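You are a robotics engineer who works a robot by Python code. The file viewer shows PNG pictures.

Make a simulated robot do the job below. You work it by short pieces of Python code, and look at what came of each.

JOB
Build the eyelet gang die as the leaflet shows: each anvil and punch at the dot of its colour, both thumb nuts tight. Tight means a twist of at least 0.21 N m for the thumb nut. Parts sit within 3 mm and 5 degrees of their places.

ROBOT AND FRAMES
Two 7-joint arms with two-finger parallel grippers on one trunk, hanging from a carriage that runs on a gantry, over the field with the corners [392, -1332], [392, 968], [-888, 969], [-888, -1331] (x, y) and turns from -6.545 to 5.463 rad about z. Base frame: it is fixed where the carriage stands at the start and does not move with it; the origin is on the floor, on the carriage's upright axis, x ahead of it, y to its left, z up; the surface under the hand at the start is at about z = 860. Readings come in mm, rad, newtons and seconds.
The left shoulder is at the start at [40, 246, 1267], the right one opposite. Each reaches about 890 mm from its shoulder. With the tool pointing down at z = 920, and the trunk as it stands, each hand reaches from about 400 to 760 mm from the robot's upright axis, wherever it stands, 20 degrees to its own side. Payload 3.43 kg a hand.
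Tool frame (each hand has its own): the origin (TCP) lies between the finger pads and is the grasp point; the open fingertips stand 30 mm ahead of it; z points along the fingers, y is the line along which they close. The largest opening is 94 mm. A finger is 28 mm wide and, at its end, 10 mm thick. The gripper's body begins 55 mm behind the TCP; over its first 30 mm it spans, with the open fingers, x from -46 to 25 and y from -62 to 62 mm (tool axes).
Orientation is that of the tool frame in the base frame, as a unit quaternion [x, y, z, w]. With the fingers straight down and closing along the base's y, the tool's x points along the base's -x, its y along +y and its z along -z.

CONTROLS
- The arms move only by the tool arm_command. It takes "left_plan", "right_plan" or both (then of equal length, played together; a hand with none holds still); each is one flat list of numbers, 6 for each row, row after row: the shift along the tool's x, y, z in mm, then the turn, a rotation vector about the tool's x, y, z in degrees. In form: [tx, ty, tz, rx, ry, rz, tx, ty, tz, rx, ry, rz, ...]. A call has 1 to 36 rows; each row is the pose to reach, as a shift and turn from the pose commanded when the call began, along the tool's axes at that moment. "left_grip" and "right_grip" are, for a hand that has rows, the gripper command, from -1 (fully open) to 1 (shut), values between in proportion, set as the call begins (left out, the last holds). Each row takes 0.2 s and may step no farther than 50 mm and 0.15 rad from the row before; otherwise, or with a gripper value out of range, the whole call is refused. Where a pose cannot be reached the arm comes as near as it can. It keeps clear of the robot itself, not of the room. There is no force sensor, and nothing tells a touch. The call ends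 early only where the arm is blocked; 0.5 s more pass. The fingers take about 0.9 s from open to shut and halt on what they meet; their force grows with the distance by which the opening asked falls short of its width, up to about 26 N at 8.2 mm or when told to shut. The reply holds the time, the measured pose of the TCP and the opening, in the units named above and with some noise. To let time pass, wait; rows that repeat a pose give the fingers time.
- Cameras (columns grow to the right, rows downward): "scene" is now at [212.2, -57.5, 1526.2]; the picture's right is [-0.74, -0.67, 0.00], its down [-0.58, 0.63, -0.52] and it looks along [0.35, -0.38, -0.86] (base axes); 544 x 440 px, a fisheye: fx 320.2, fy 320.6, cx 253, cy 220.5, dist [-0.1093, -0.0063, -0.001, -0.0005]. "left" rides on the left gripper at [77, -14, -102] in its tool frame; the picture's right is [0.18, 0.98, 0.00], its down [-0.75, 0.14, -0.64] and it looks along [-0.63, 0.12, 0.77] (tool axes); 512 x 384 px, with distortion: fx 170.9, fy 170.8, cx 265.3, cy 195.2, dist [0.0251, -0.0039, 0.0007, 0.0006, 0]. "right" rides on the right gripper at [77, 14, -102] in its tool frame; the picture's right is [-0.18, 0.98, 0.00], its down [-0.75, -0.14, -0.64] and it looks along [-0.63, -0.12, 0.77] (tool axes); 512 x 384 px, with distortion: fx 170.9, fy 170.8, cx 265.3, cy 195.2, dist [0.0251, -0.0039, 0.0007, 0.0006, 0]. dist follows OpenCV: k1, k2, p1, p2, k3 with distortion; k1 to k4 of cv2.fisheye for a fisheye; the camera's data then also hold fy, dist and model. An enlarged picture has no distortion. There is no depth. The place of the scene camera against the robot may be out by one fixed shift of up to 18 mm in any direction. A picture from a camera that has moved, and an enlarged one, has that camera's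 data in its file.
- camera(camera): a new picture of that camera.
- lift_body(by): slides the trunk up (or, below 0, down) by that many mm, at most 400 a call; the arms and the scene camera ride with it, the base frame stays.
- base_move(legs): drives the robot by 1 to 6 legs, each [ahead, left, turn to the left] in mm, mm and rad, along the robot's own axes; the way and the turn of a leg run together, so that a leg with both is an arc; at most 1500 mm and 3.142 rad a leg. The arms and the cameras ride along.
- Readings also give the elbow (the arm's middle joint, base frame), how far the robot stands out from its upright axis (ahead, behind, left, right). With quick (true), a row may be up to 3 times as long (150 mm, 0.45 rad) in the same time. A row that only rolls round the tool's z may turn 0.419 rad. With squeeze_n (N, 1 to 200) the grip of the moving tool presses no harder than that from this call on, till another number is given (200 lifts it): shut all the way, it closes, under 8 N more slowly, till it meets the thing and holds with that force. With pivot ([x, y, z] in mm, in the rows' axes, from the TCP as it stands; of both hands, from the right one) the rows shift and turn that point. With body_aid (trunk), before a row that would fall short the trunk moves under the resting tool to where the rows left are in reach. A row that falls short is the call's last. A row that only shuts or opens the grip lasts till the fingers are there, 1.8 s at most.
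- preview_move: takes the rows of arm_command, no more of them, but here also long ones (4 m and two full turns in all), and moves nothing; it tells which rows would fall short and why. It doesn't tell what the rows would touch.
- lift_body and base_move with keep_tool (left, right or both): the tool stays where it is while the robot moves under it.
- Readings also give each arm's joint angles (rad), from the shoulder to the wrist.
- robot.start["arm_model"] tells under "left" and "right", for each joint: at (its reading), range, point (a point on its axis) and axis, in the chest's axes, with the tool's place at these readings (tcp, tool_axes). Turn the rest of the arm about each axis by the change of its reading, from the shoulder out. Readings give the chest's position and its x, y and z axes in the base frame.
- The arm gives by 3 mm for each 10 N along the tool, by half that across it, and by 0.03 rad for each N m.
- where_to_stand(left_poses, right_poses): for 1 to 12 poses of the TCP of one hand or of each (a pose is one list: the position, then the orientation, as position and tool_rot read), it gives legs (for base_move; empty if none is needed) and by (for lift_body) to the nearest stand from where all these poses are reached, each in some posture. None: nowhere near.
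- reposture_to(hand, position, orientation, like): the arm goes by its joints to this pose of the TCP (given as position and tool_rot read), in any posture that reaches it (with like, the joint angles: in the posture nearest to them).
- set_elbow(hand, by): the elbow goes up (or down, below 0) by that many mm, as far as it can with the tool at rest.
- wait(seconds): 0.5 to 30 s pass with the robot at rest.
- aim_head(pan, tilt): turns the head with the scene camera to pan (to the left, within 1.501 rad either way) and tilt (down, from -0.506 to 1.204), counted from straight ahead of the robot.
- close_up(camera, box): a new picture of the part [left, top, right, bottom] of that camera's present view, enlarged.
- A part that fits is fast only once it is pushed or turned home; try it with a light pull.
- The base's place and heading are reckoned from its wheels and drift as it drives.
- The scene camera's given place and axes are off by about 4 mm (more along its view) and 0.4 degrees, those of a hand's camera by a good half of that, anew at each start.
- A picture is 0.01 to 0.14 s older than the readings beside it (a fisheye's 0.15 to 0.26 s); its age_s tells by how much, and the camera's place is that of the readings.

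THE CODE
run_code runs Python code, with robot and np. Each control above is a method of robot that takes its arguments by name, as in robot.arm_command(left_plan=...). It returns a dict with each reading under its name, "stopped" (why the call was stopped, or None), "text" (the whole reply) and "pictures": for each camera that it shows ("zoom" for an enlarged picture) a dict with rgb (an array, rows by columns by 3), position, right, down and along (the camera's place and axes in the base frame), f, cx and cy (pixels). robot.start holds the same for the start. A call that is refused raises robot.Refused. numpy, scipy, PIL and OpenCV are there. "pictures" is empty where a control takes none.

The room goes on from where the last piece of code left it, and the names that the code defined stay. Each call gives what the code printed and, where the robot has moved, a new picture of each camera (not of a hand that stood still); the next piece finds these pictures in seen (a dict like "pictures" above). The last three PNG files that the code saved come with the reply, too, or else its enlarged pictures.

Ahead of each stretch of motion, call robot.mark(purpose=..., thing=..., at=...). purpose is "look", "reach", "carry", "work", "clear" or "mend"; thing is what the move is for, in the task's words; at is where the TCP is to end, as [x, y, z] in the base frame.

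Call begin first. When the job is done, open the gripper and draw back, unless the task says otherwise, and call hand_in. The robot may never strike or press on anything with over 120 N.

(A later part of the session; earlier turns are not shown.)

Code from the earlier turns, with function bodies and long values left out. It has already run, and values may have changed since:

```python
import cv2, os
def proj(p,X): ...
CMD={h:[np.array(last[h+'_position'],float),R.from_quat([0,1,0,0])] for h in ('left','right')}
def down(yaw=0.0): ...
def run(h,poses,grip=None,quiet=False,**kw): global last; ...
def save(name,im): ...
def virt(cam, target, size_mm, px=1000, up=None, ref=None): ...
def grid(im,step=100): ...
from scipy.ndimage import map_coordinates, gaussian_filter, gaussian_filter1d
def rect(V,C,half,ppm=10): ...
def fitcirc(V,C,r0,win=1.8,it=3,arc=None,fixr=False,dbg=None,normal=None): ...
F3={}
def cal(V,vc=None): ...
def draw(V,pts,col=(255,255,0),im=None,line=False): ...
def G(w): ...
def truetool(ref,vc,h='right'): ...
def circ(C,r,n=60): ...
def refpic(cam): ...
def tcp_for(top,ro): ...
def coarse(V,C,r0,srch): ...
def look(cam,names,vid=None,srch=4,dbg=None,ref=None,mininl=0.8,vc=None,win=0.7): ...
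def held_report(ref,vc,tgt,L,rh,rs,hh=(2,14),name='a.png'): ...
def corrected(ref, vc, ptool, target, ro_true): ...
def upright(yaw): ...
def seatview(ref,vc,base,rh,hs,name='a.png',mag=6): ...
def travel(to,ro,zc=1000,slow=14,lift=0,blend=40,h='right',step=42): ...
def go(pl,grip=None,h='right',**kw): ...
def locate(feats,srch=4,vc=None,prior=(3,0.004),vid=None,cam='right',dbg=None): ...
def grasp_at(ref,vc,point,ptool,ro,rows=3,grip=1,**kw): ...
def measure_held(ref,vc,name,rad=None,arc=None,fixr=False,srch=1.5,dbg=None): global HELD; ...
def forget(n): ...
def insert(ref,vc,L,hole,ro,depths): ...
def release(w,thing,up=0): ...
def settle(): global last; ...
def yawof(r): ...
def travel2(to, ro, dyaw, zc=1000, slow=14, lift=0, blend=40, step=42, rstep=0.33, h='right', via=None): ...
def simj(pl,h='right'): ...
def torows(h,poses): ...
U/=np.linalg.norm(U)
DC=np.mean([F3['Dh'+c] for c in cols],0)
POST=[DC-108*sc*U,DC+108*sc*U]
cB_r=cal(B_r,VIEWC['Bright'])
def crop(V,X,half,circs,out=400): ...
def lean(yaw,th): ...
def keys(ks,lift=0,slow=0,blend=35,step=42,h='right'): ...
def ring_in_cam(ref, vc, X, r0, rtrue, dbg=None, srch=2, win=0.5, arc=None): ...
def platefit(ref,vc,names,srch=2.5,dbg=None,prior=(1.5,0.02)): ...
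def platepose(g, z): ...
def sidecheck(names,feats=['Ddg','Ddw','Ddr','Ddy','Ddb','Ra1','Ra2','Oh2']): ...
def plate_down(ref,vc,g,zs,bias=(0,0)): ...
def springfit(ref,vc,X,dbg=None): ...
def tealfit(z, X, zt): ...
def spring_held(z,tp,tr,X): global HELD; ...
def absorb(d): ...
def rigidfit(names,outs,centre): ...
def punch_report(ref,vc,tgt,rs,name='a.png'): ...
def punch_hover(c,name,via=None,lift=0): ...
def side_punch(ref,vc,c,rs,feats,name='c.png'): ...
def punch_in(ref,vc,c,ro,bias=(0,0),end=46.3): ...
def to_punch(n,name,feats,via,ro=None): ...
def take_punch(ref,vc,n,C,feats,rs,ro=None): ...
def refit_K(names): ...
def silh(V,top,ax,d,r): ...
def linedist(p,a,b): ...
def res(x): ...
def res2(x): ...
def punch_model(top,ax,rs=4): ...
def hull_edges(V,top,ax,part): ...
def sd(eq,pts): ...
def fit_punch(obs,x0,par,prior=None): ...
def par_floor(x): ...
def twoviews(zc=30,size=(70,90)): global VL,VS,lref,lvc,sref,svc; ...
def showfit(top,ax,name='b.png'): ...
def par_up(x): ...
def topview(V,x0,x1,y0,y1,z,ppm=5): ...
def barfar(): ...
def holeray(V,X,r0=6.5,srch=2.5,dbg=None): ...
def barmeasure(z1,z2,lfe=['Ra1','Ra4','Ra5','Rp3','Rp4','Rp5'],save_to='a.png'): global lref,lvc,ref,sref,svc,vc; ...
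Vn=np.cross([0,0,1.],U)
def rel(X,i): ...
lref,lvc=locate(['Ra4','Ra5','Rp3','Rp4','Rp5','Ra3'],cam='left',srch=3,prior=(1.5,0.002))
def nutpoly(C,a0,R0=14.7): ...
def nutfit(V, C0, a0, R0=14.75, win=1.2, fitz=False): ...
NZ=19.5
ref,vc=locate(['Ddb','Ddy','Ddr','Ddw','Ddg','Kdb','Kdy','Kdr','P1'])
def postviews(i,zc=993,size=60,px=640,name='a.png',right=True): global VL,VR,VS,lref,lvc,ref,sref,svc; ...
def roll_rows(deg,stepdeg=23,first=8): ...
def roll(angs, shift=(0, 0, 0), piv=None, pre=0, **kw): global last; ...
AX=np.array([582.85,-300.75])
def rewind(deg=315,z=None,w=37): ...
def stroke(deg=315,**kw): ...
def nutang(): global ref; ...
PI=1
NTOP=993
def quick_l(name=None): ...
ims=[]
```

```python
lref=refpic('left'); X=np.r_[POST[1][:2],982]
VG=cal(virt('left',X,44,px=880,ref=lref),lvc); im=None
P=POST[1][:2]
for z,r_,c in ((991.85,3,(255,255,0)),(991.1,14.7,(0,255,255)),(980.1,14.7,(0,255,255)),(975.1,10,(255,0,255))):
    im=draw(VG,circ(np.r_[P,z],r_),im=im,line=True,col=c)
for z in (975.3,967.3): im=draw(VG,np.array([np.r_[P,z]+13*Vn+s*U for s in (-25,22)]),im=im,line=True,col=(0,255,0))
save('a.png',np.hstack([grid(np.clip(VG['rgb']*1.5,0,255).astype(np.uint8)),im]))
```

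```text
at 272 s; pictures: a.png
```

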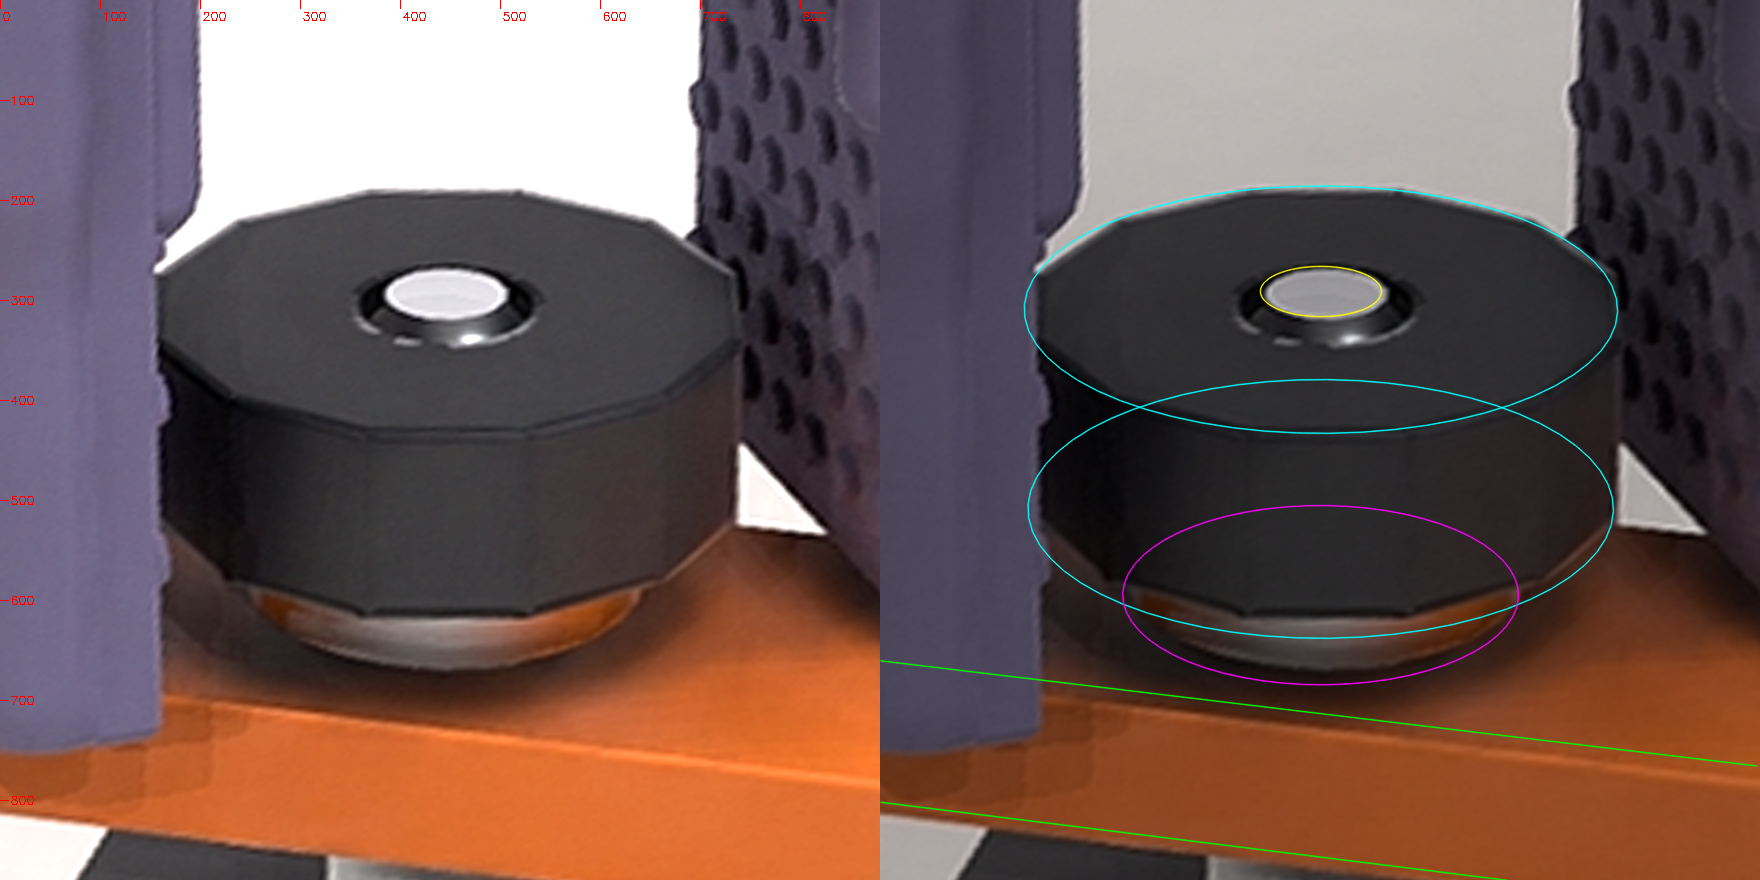

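```python
def inhand(z=None):
    # nut's corner angle against the hand (deg, mod 30) and against the room
    V=nutang(); tp,tr=truetool(ref,None); X=np.r_[POST[PI][:2],NTOP]; bestv=None
    g=cv2.GaussianBlur(V['rgb'].astype(np.float32).mean(2),(0,0),1.5)
    C,r_,inl=fitcirc(V,coarse(V,np.r_[X[:2],991.85],3,2.5),3,win=0.5)   # post's end
    X=np.r_[C[:2],NTOP]; sc=[]
    for a in range(0,30):
        pl=nutpoly(X,a,14.55); pts=np.vstack([pl[i]+(pl[i+1]-pl[i])*t for i in range(12) for t in (0.1,0.3,0.5,0.7,0.9)]); uv=proj(V,pts)
        sc.append(map_coordinates(np.minimum(g,60),[uv[:,1],uv[:,0]],order=1,mode='nearest').mean())
    Cn,a,Rn=nutfit(V,X,int(np.argmin(sc)),win=0.8); y=yawof(CMD['right'][1])
    print(' nut angle: room %.1f, hand %.1f'%(a%30,(a-y)%30)); return draw(V,nutpoly(Cn,a),line=True,col=(0,255,255))
NTOP=991.0; i0=inhand()
r=stroke(315,squeeze_n=18); NTOP=989.9; i1=inhand()
save('a.png',np.hstack([i0,i1,quick_l()]))
```

```text
nut [-0.11  0.13] angle 9.9 R 14.91 inl 45
 nut angle: room 9.9, hand 24.9
right pos [ 583.  -300.6 1008.5] err [ 0.15  0.15 -1.5 ] roterr [0.11, 0.0, 0.11] w 27.2 j [1.778, -0.183, -2.035, 0.853, -1.312, 0.482, 2.618]
t 275.9 stopped None chest [-0.7, -331.9, 1262.8]
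 yaw 0.0
 nut [-0.2   0.03] angle 24.3 R 15.12 inl 36
 nut angle: room 24.3, hand 24.3
at 276 s; pictures: scene, right, a.png
```

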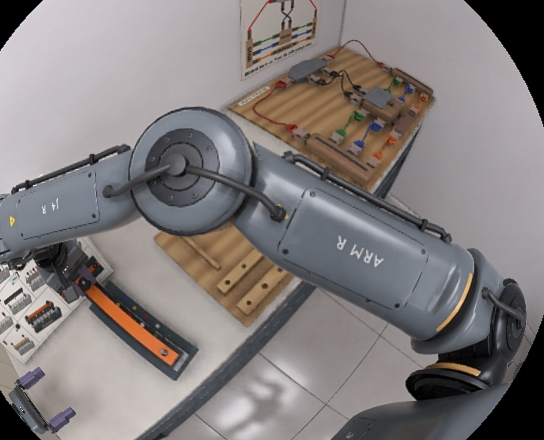

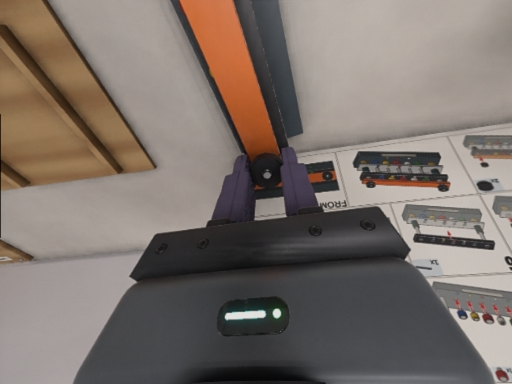

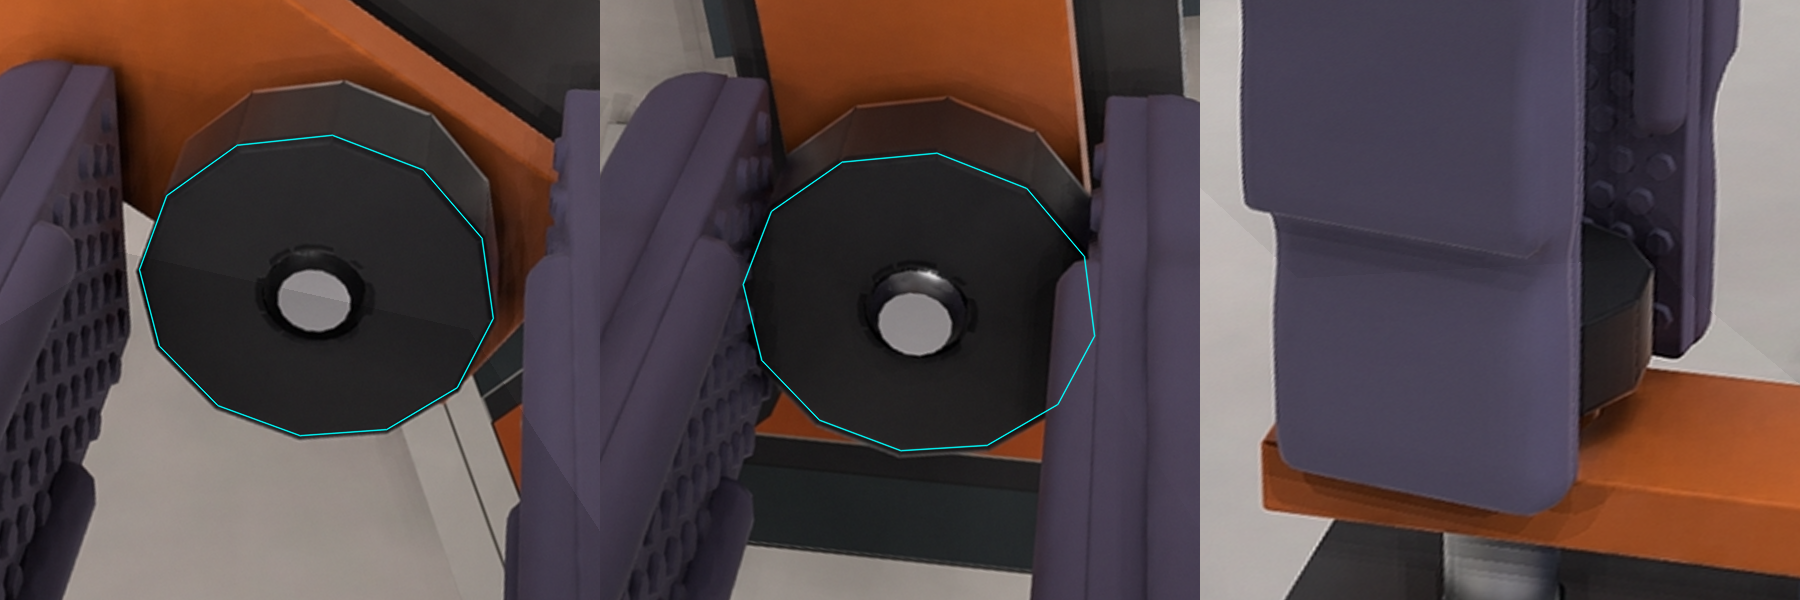

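```python
def gapview():
    lref=refpic('left'); V=cal(virt('left',np.r_[POST[PI][:2],982],44,px=600,ref=lref),lvc); P=POST[PI][:2]
    im=draw(V,circ(np.r_[P,991.85],3),line=True); im=draw(V,circ(np.r_[P,975.1],10),im=im,line=True,col=(255,0,255))
    for z in (975.3,967.3): im=draw(V,np.array([np.r_[P,z]+13*Vn+s*U for s in (-25,22)]),im=im,line=True,col=(0,255,0))
    return im
r=rewind(315,z=1009.8); g0=gapview(); i0=inhand()
r=stroke(90,squeeze_n=18); NTOP=989.6; i1=inhand()
save('a.png',np.hstack([g0,i1,gapview()]))
```

```text
right pos [ 583.7 -301.3 1010. ] err [ 0.85 -0.55  0.2 ] roterr [0.02, -0.26, 0.08] w 37.1 j [1.93, -0.216, -2.33, 1.028, -0.979, 0.71, -2.606]
t 280.0 stopped None chest [-1.2, -331.6, 1262.6]
 yaw 315.0
 nut [-0.12  0.13] angle 24.0 R 14.96 inl 46
 nut angle: room 24.0, hand 9.0
right pos [ 583.6 -300.9 1009.7] err [ 0.75 -0.15 -0.1 ] roterr [-0.3, 0.12, 0.03] w 27.2 j [1.799, -0.194, -2.084, 0.871, -1.279, 0.525, -1.278]
t 282.7 stopped None chest [-1.7, -332.6, 1263.8]
 yaw 225.0
 nut [0.03 0.03] angle 23.4 R 14.92 inl 32
 nut angle: room 23.4, hand 8.4
at 283 s; pictures: scene, right, a.png
```

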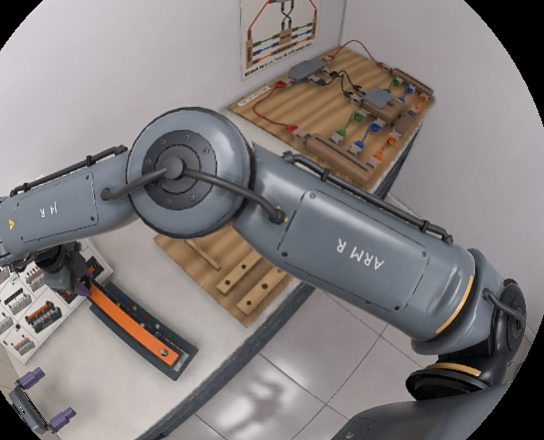

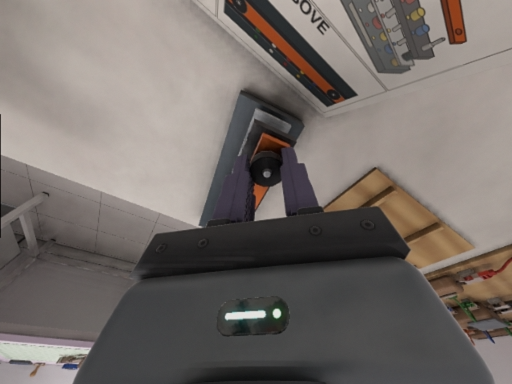

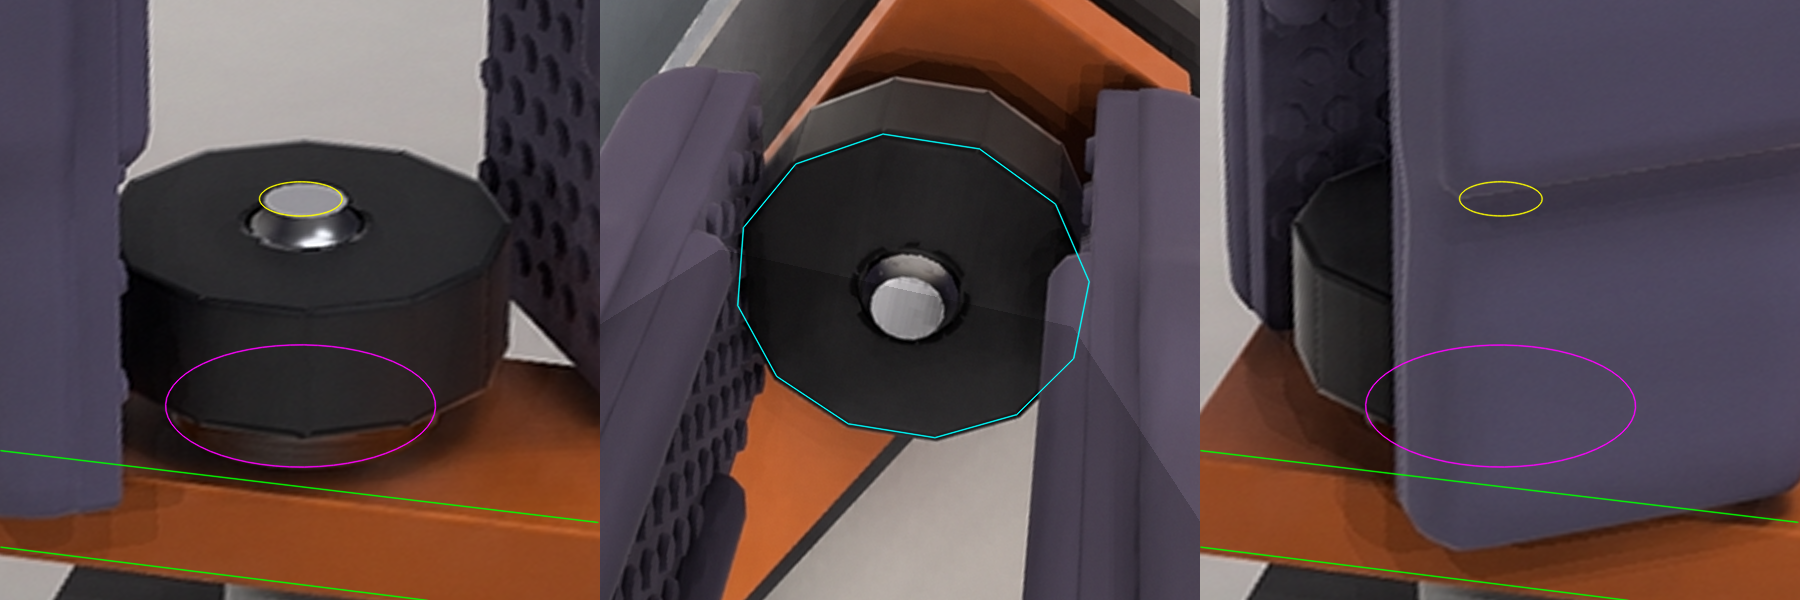

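```python
r=roll(roll_rows(70,20,first=10)); NTOP=989.4; i1=inhand()
save('a.png',np.hstack([i1,gapview()]))
```

```text
right pos [ 581.9 -300.6 1009.9] err [-0.95  0.15  0.1 ] roterr [0.19, 0.31, -0.18] w 27.2 j [1.805, -0.194, -2.093, 0.873, -1.269, 0.541, -0.049]
t 284.2 stopped None chest [-1.1, -331.7, 1262.6]
 yaw 155.0
 nut [ 0.05 -0.01] angle 13.6 R 14.97 inl 36
 nut angle: room 13.6, hand 8.6
at 284 s; pictures: scene, right, a.png
```

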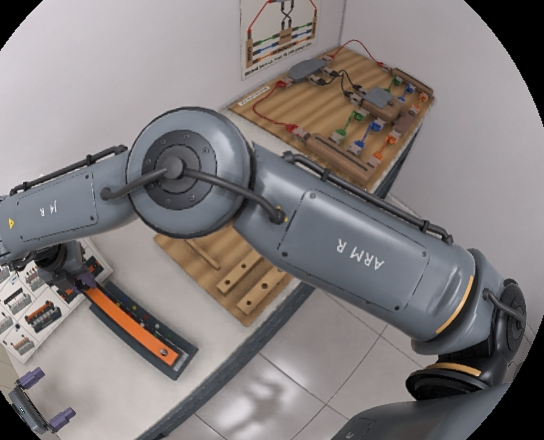

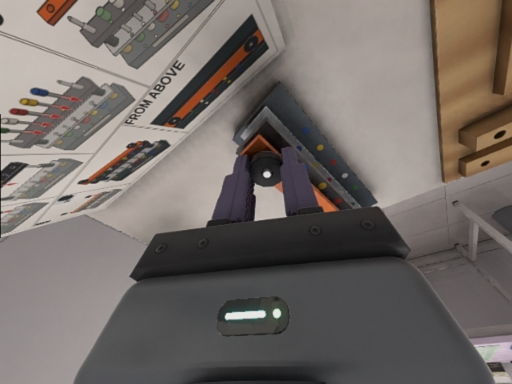

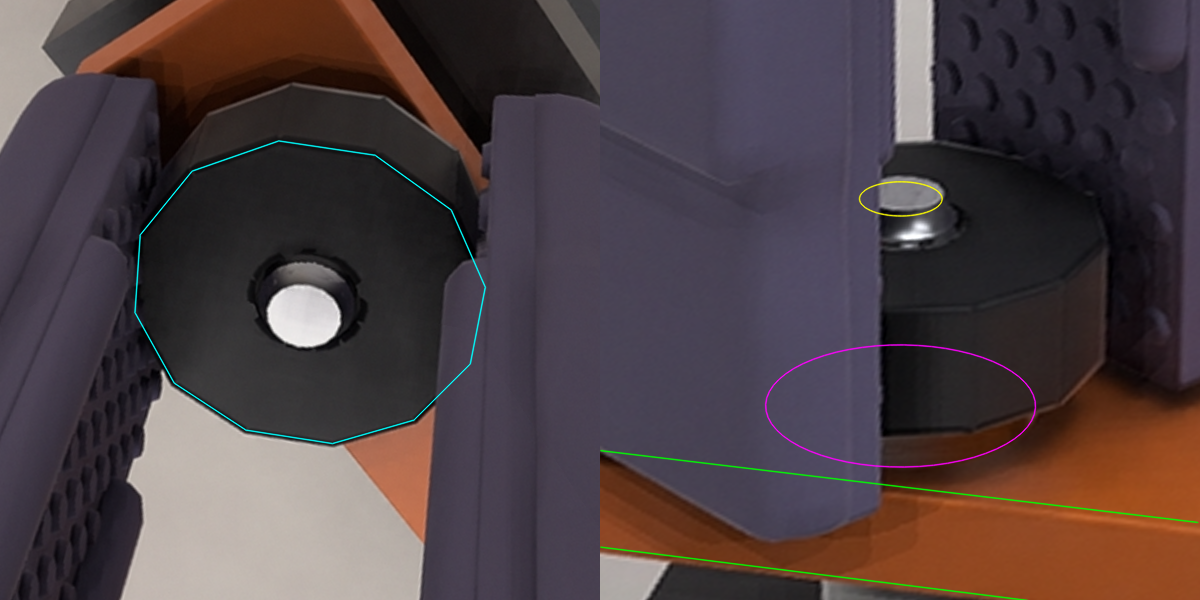

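```python
r=roll(roll_rows(155,20,first=10)); NTOP=989.0; i1=inhand()
save('a.png',np.hstack([i1,gapview()]))
```

```text
right pos [ 583.6 -300.7 1008.1] err [ 0.75  0.05 -1.7 ] roterr [0.11, -0.23, -0.34] w 27.2 j [1.773, -0.185, -2.028, 0.852, -1.319, 0.468, 2.621]
t 286.3 stopped None chest [0.4, -332.5, 1264.3]
 yaw 360.0
 nut [-0.38  0.06] angle 7.9 R 15.05 inl 32
 nut angle: room 7.9, hand 7.9
at 286 s; pictures: scene, right, a.png
```

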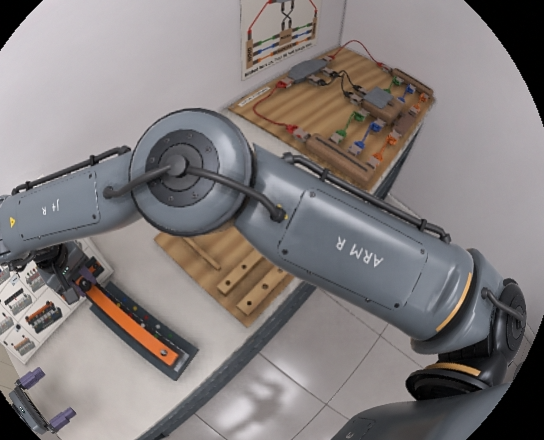

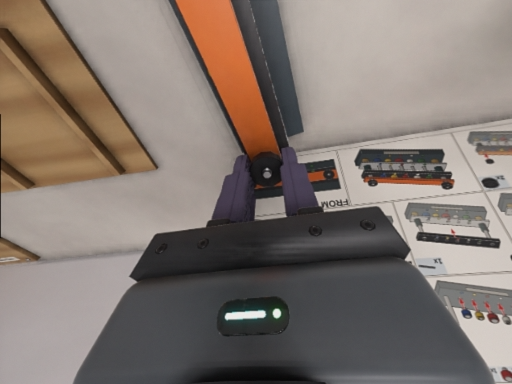

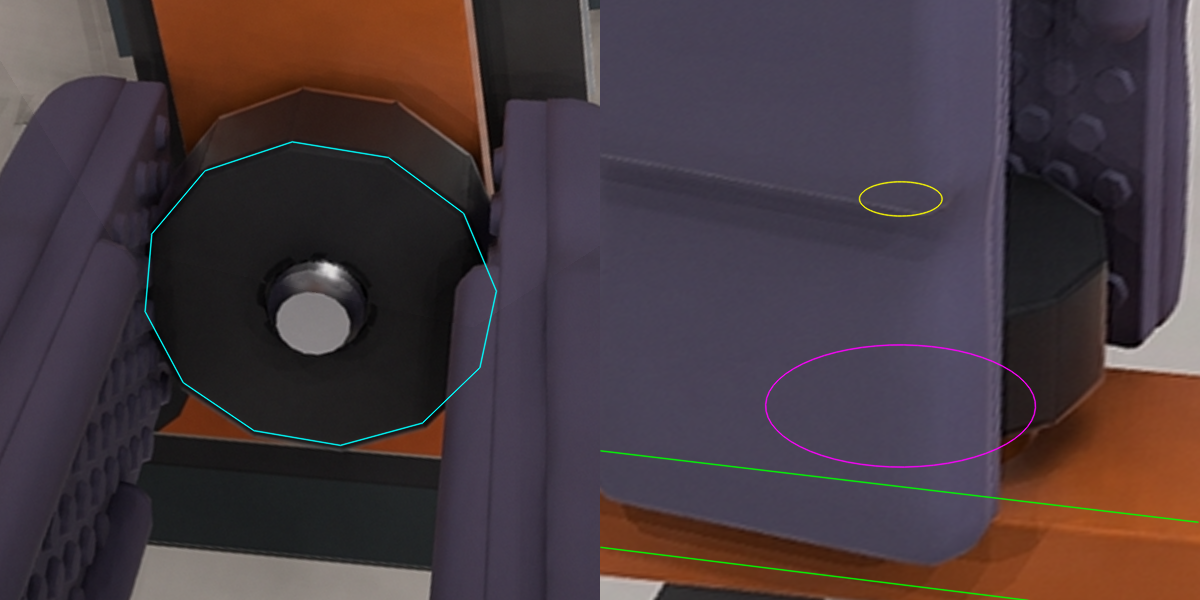

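```python
r=rewind(315,z=1009.0); g0=gapview(); i0=inhand()
save('a.png',np.hstack([g0,i0]))
lref=refpic('left'); VL=cal(virt('left',np.r_[DC[:2],955],[300,110],px=1700,ref=lref),lvc); im=None
for z in (975.3,967.3): im=draw(VL,np.array([np.r_[DC[:2],z]+13*Vn+s*U for s in (-129.5,129.5)]),im=im,line=True,col=(0,255,0))
for i in (0,1): im=draw(VL,circ(np.r_[POST[i][:2],991.85],3),im=im,line=True)
save('b.png',im)
```

```text
right pos [ 583.7 -300.6 1008.2] err [ 0.85  0.15 -0.8 ] roterr [-0.27, 0.24, 0.23] w 37.2 j [1.925, -0.23, -2.347, 1.009, -0.974, 0.73, -2.608]
t 290.2 stopped None chest [0.3, -332.8, 1263.9]
 yaw 315.0
 nut [-0.19  0.25] angle 8.3 R 15.00 inl 44
 nut angle: room 8.3, hand 23.3
at 290 s; pictures: scene, right, a.png, b.png
```

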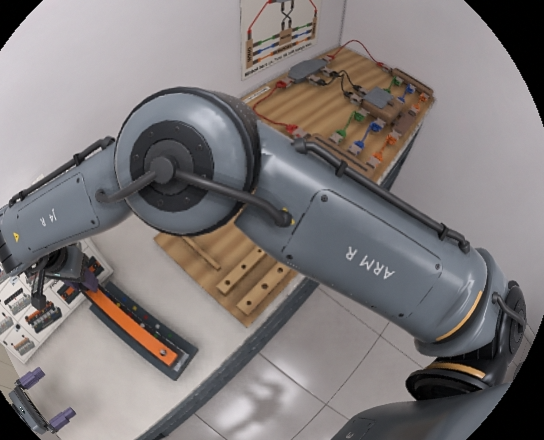

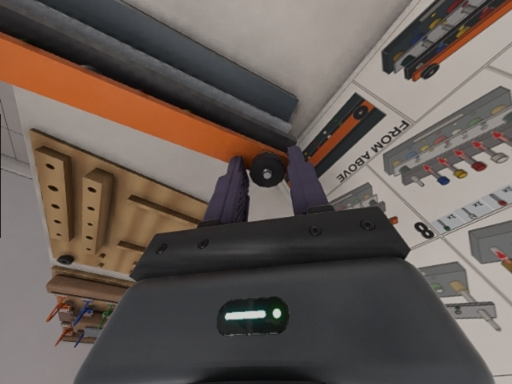

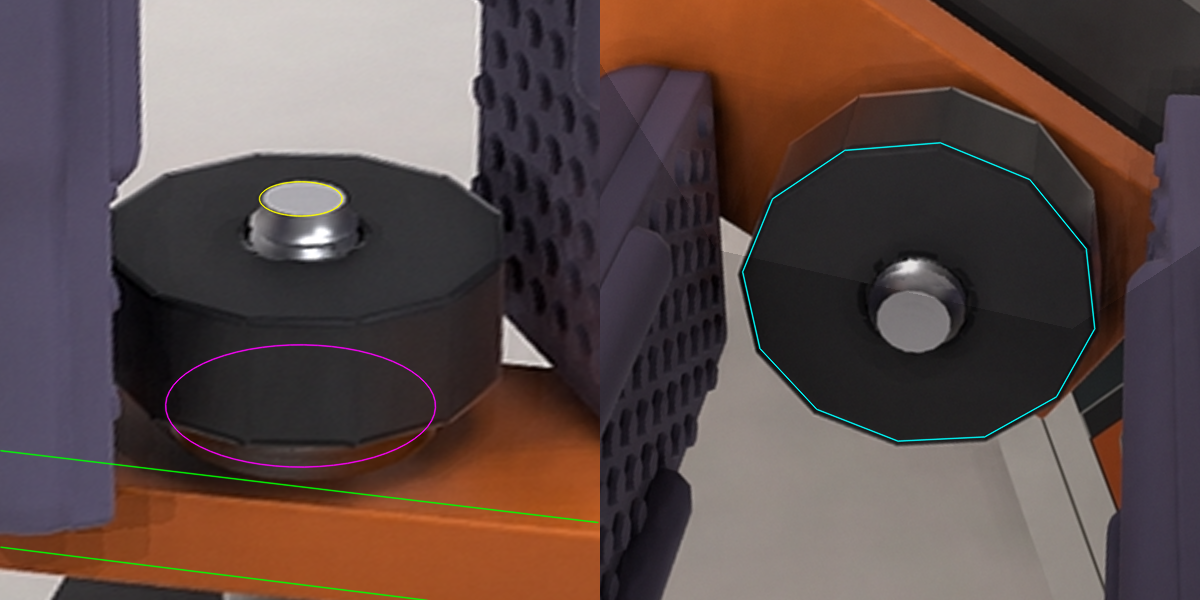

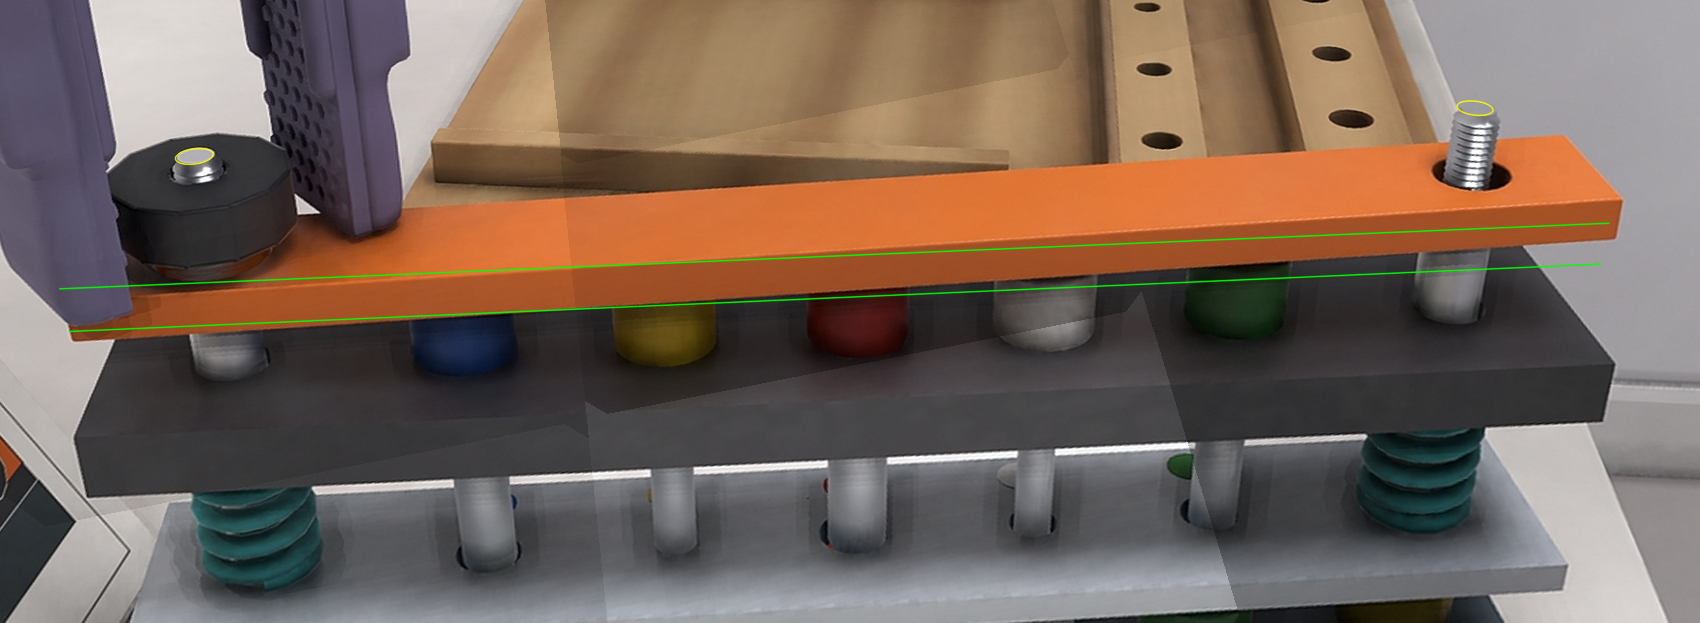

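```python
robot.mark(purpose='mend',thing='thumb nut',at=[582.85,-300.75,1009.5])
r=roll(roll_rows(135,23,first=8),shift=(0,0,0.5))
r=roll(roll_rows(-135,23,first=10),pre=1,right_grip=1.0,squeeze_n=18)
def barview(name='b.png'):
    lref=refpic('left'); VL=cal(virt('left',np.r_[DC[:2],955],[300,110],px=1700,ref=lref),lvc); im=None
    for z in (975.3,967.3): im=draw(VL,np.array([np.r_[DC[:2],z]+13*Vn+s*U for s in (-129.5,129.5)]),im=im,line=True,col=(0,255,0))
    for i in (0,1): im=draw(VL,circ(np.r_[POST[i][:2],991.85],3),im=im,line=True)
    save(name,im)
NTOP=989.7; save('a.png',np.hstack([gapview(),inhand()])); barview()
```

```text
right pos [ 583.5 -300.6 1008.2] err [ 0.65  0.15 -1.3 ] roterr [-0.0, -0.0, -0.0] w 37.2 j [1.778, -0.19, -2.049, 0.852, -1.304, 0.492, -0.515]
t 291.9 stopped None chest [0.3, -332.7, 1264.7]
 yaw 180.0
right pos [ 583.  -301.1 1009.4] err [ 0.15 -0.35 -0.1 ] roterr [-0.02, 0.26, -0.03] w 27.1 j [1.929, -0.227, -2.349, 1.021, -0.958, 0.728, -2.592]
t 294.7 stopped None chest [-0.1, -332.9, 1265.5]
 yaw 315.0
 nut [-0.23  0.36] angle 23.3 R 14.97 inl 33
 nut angle: room 23.3, hand 8.3
at 295 s; pictures: scene, right, a.png, b.png
```

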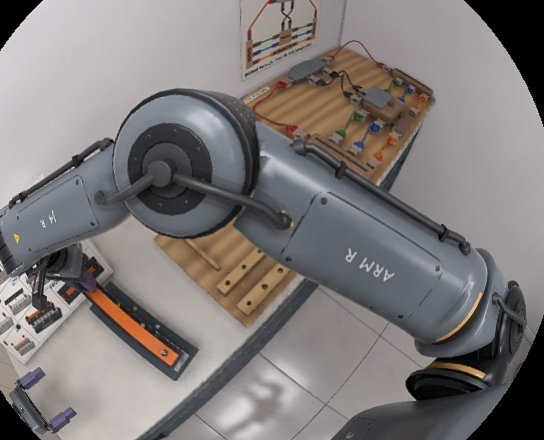

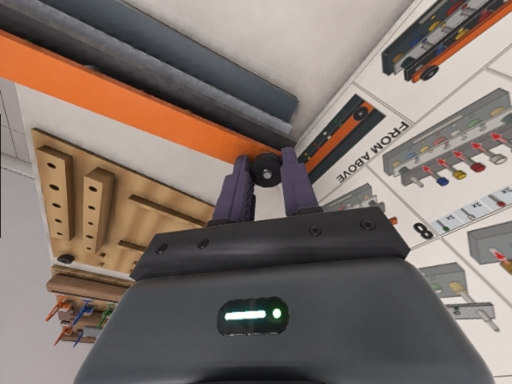

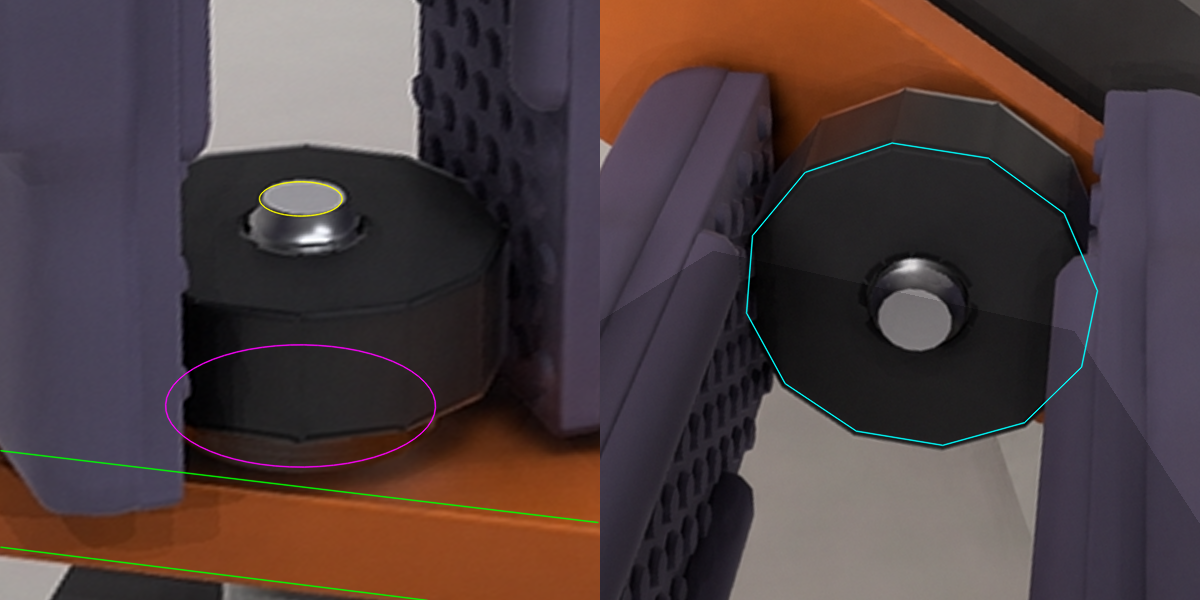

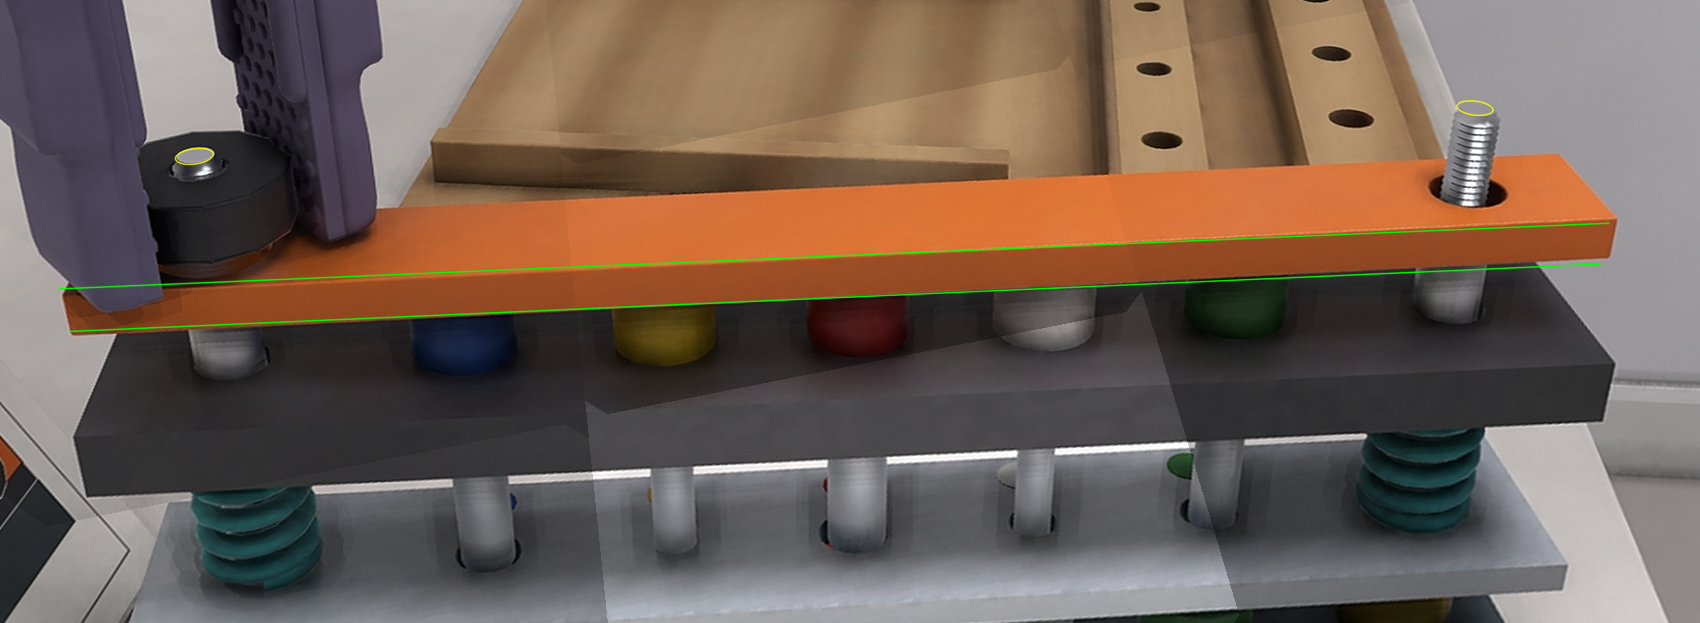

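```python
def harm8(V,C):
    g=V['rgb'].astype(np.float32).mean(2); th=np.radians(np.arange(0,360,2.)); out=[]
    for r_ in (4.2,4.45,4.7):
        uv=proj(V,np.array(C)+r_*np.stack([np.cos(th),np.sin(th),0*th],1)); s=map_coordinates(g,[uv[:,1],uv[:,0]],order=1); s=np.minimum(s,np.median(s)+6)
        c=(s*np.exp(8j*th)).mean(); out.append((round(np.degrees(np.angle(c))/8%45,1),round(abs(c),2)))
    return out
for n,a in (('nut1',-6),('nut2',0)):
    C,a,Rn=nutfit(cB_r,F3[n],a); print(n,harm8(cB_r,C))
save('a.png',np.hstack([np.clip(rect(cB_r,F3[n],16,ppm=18)*2.2,0,255).astype(np.uint8) for n in ('nut1','nut2')]))
```

```text
nut [-0.06 -0.18] angle -5.5 R 14.84 inl 46
nut1 [(np.float64(4.9), np.float64(0.81)), (np.float64(4.6), np.float64(0.96)), (np.float64(3.8), np.float64(1.11))]
 nut [-0.18  0.01] angle -0.2 R 14.81 inl 39
nut2 [(np.float64(36.9), np.float64(0.4)), (np.float64(39.5), np.float64(0.74)), (np.float64(39.2), np.float64(1.03))]
at 295 s; pictures: a.png
```

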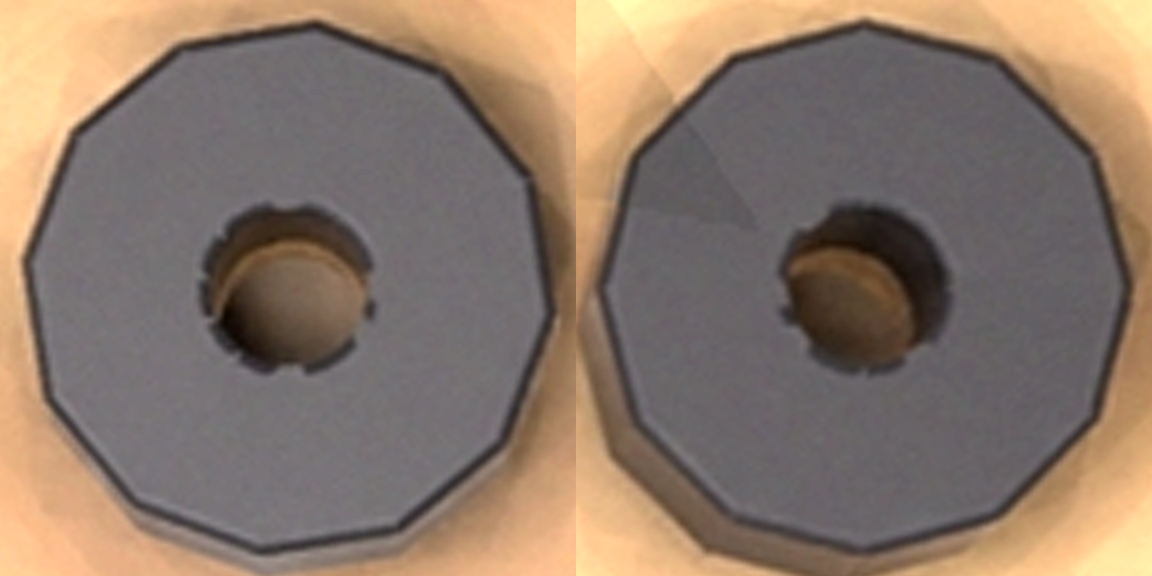

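```python
release(42,'thumb nut')
ro=down(245.6); p0,r0=CMD['right']; gp=F3['nut2']+[0,0,NZ]
ks=[(p0+[0,0,26],r0),((470,-560,1000),down(280)),(gp+[10,40,42],down(248)),(gp+[0,0,32],ro),(gp+[0,0,17],ro)]
pl=keys(ks,slow=5,blend=24); print(len(pl))
for p,r_ in pl[:4]: print(np.round(p))
robot.mark(purpose='reach',thing='thumb nut',at=gp.tolist())
r=go(pl)
ref=refpic('right'); vc=None
V=cal(virt('right',F3['nut2'],60,px=800,ref=ref,up=ro.apply([1,0,0]))); 
C,r_,inl=fitcirc(V,coarse(V,F3['nut2'],14.5,3),14.5,win=0.8); C,a,Rn=nutfit(V,C,0)
tp,tr=truetool(ref,None); print(tr.inv().apply(C-tp),C-F3['nut2'])
save('a.png',draw(V,nutpoly(C,a),line=True,col=(0,255,255)))
```

```text
19
[ 582. -302. 1030.]
[ 568. -334. 1031.]
[ 552. -371. 1026.]
[ 536. -408. 1021.]
right pos [ 353.9 -859.9  917.7] err [ 2.1  -0.93  0.46] roterr [-0.12, 0.19, 0.06] w 42.0 j [2.046, 1.506, -2.314, 1.831, -1.304, -0.042, -2.416]
t 300.1 stopped None chest [-1.2, -332.6, 1260.3]
 nut [0.04 0.05] angle 0.1 R 14.84 inl 48
[-0.79 -0.76 36.5 ] [-1.02 -0.41  0.  ]
at 300 s; pictures: scene, right, a.png
```

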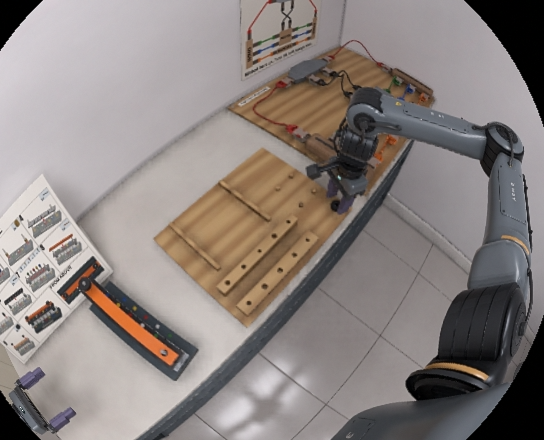

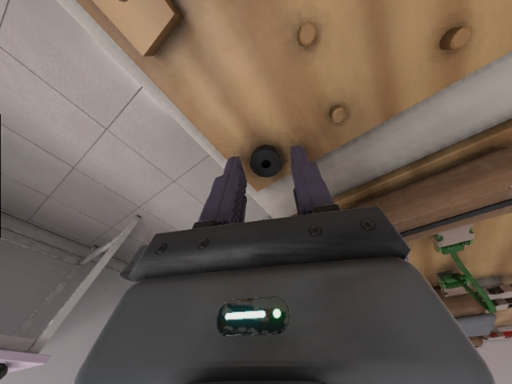

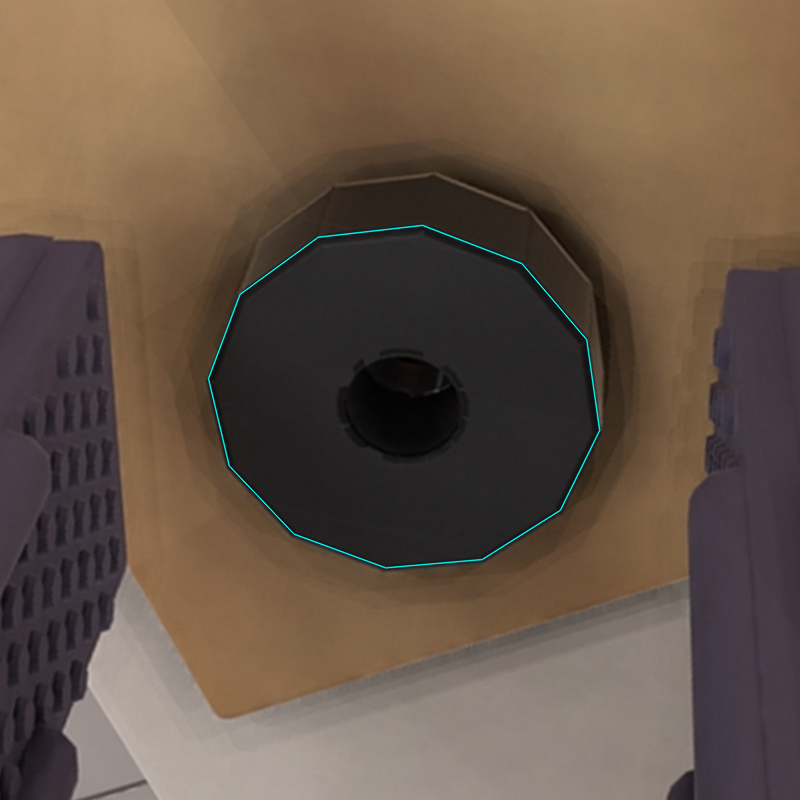

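```python
def nutrel(C0,a0):
    global ref
    ref=refpic('right'); V=cal(virt('right',C0,60,px=800,ref=ref,up=CMD['right'][1].apply([1,0,0])))
    C,r_,inl=fitcirc(V,coarse(V,C0,14.5,2.5),14.5,win=0.8); C,a,Rn=nutfit(V,C,a0)
    tp,tr=truetool(ref,None); e=tr.inv().apply(C-tp); print(' in tool',e); save('a.png',draw(V,nutpoly(C,a),line=True,col=(0,255,255))); return C,a,e
pc,rc=CMD['right']; pc=pc+rc.apply([-0.25,-0.25,17.0])
r=go([(pc+[0,0,h],rc) for h in (12.5,6,1.5,0)])
C,a,e=nutrel(C,a)
r=run('right',[(pc+rc.apply([0.6*e[0],0.6*e[1],0]),rc)]*4,grip=1,squeeze_n=18)
C,a,e=nutrel(C,a)
```

```text
right pos [ 352.1 -858.9  900.5] err [0.63 0.19 0.26] roterr [-0.12, 0.19, 0.06] w 42.0 j [2.002, 1.492, -2.332, 1.819, -1.244, -0.051, -2.417]
t 301.0 stopped None chest [-1.0, -332.6, 1260.6]
 nut [0.04 0.06] angle -0.3 R 14.71 inl 46
 in tool [-0.49  0.99 19.5 ]
right pos [ 352.6 -860.4  900.3] err [ 0.71 -0.8   0.06] roterr [-0.06, 0.1, 0.16] w 27.1 j [1.998, 1.492, -2.332, 1.812, -1.241, -0.049, -2.424]
t 303.2 stopped None chest [-1.1, -332.6, 1260.6]
 nut [0.01 0.04] angle -0.9 R 14.86 inl 28
 in tool [ 0.35  0.27 19.5 ]
at 303 s; pictures: scene, right, a.png
```

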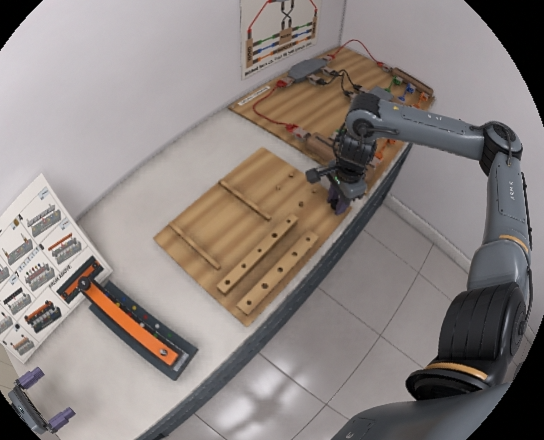

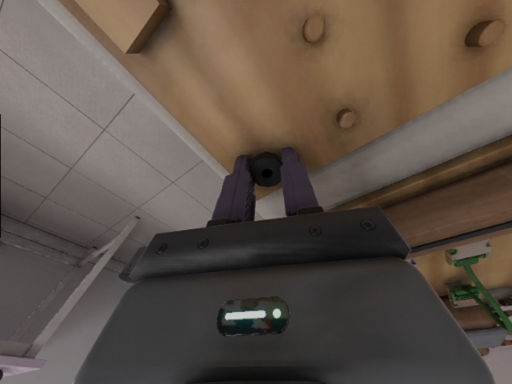

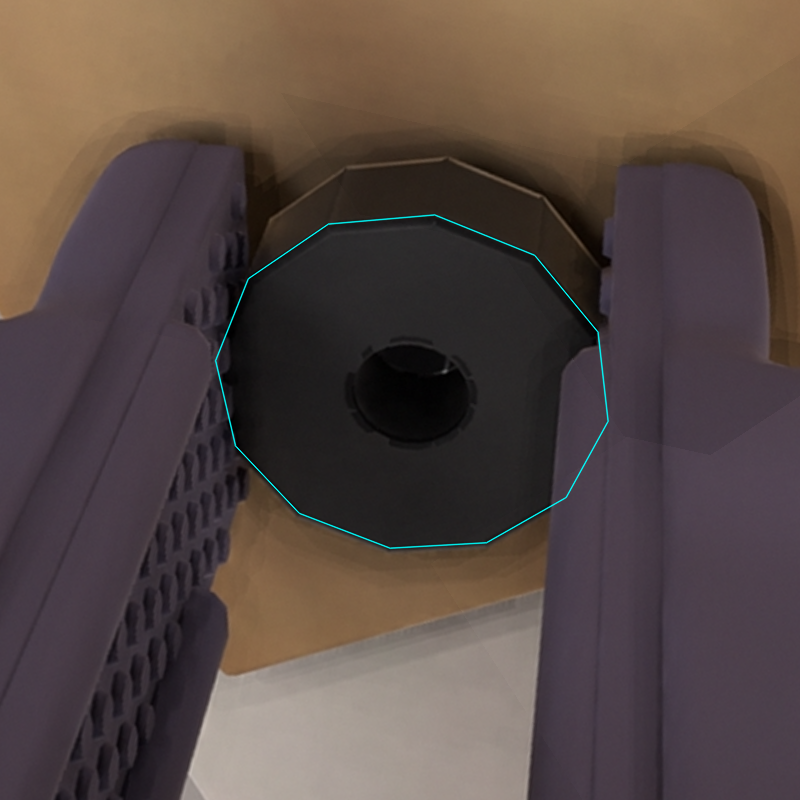

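```python
HELD=dict(top=np.array([0.35,0.1,19.5]),ax=np.array([0,0,-1.]),r=15); NH=15.0
YAW=335; ro=down(YAW); p0,r0=CMD['right']; hov=tcp_for(F3['P1']+[0,0,NH+3.5],ro)
ks=[(p0+[2,8,38],r0),((400,-600,1000),down(288)),(hov+[4,-42,20],down(YAW-4)),(hov+[0,0,15],ro),(hov,ro)]
pl=keys(ks,lift=12,slow=4,blend=26); print(len(pl))
for o in simj(pl)[::3]+simj(pl)[-1:]: print(o)
robot.mark(purpose='carry',thing='thumb nut',at=(hov-[0,0,15]).tolist())
r=go(pl); PI=0
postviews(0)
```

```text
19
(array([ 351.89, -859.6 ,  906.24]), -114, np.float64(0.0), [1.47, 1.53, -1.75, 1.82, -1.3, -0.07, -2.43])
(array([ 360.31, -816.56,  946.84]), -108, np.float64(0.0), [1.86, 1.49, -2.03, 1.94, -1.4, -0.04, -2.37])
(array([ 381.99, -698.26,  975.88]), -89, np.float64(0.0), [2.06, 1.2, -2.23, 2.13, -1.32, 0.05, -2.29])
(array([ 397.64, -580.35, 1004.47]), -68, np.float64(0.0), [2.08, 0.84, -2.18, 2.18, -1.21, 0.16, -2.26])
(array([ 384.19, -464.32, 1030.89]), -45, np.float64(0.0), [2.12, 0.51, -2.08, 2.18, -1.12, 0.26, -2.32])
(array([ 371.2 , -346.52, 1045.74]), -26, np.float64(0.0), [2.15, 0.17, -2.01, 2.04, -1.02, 0.37, -2.42])
(array([ 370.49, -339.05, 1029.85]), -25, np.float64(0.0), [2.11, 0.14, -2.02, 2.02, -1.02, 0.33, -2.43])
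(array([ 370.49, -339.05, 1029.85]), -25, np.float64(0.0), [2.11, 0.14, -2.02, 2.02, -1.02, 0.33, -2.43])
right pos [ 371.1 -338.5 1029.9] err [0.61 0.55 0.05] roterr [-0.04, 0.36, 0.18] w 27.1 j [1.969, 0.188, -1.873, 1.991, -1.208, 0.274, -2.487]
t 307.3 stopped None chest [-1.1, -332.6, 1260.7]
scene Ddb(-1.70,3.21)! Ddy(-3.56,-2.87)! Ddr(2.40,0.82)! Ddw(-0.62,2.76)! Ddg(-1.99,-1.53)! Ra1(-0.10,0.26) Ra2(-0.10,0.30) Ra3(-0.10,0.38) Rp1(-0.12,0.21) Rp2(-0.20,0.22)
 pnp scene 5 rms 0.04 [ 0.03 -0.24 -0.4   0.16  0.03 -0.33]
at 307 s; pictures: scene, right, a.png
```

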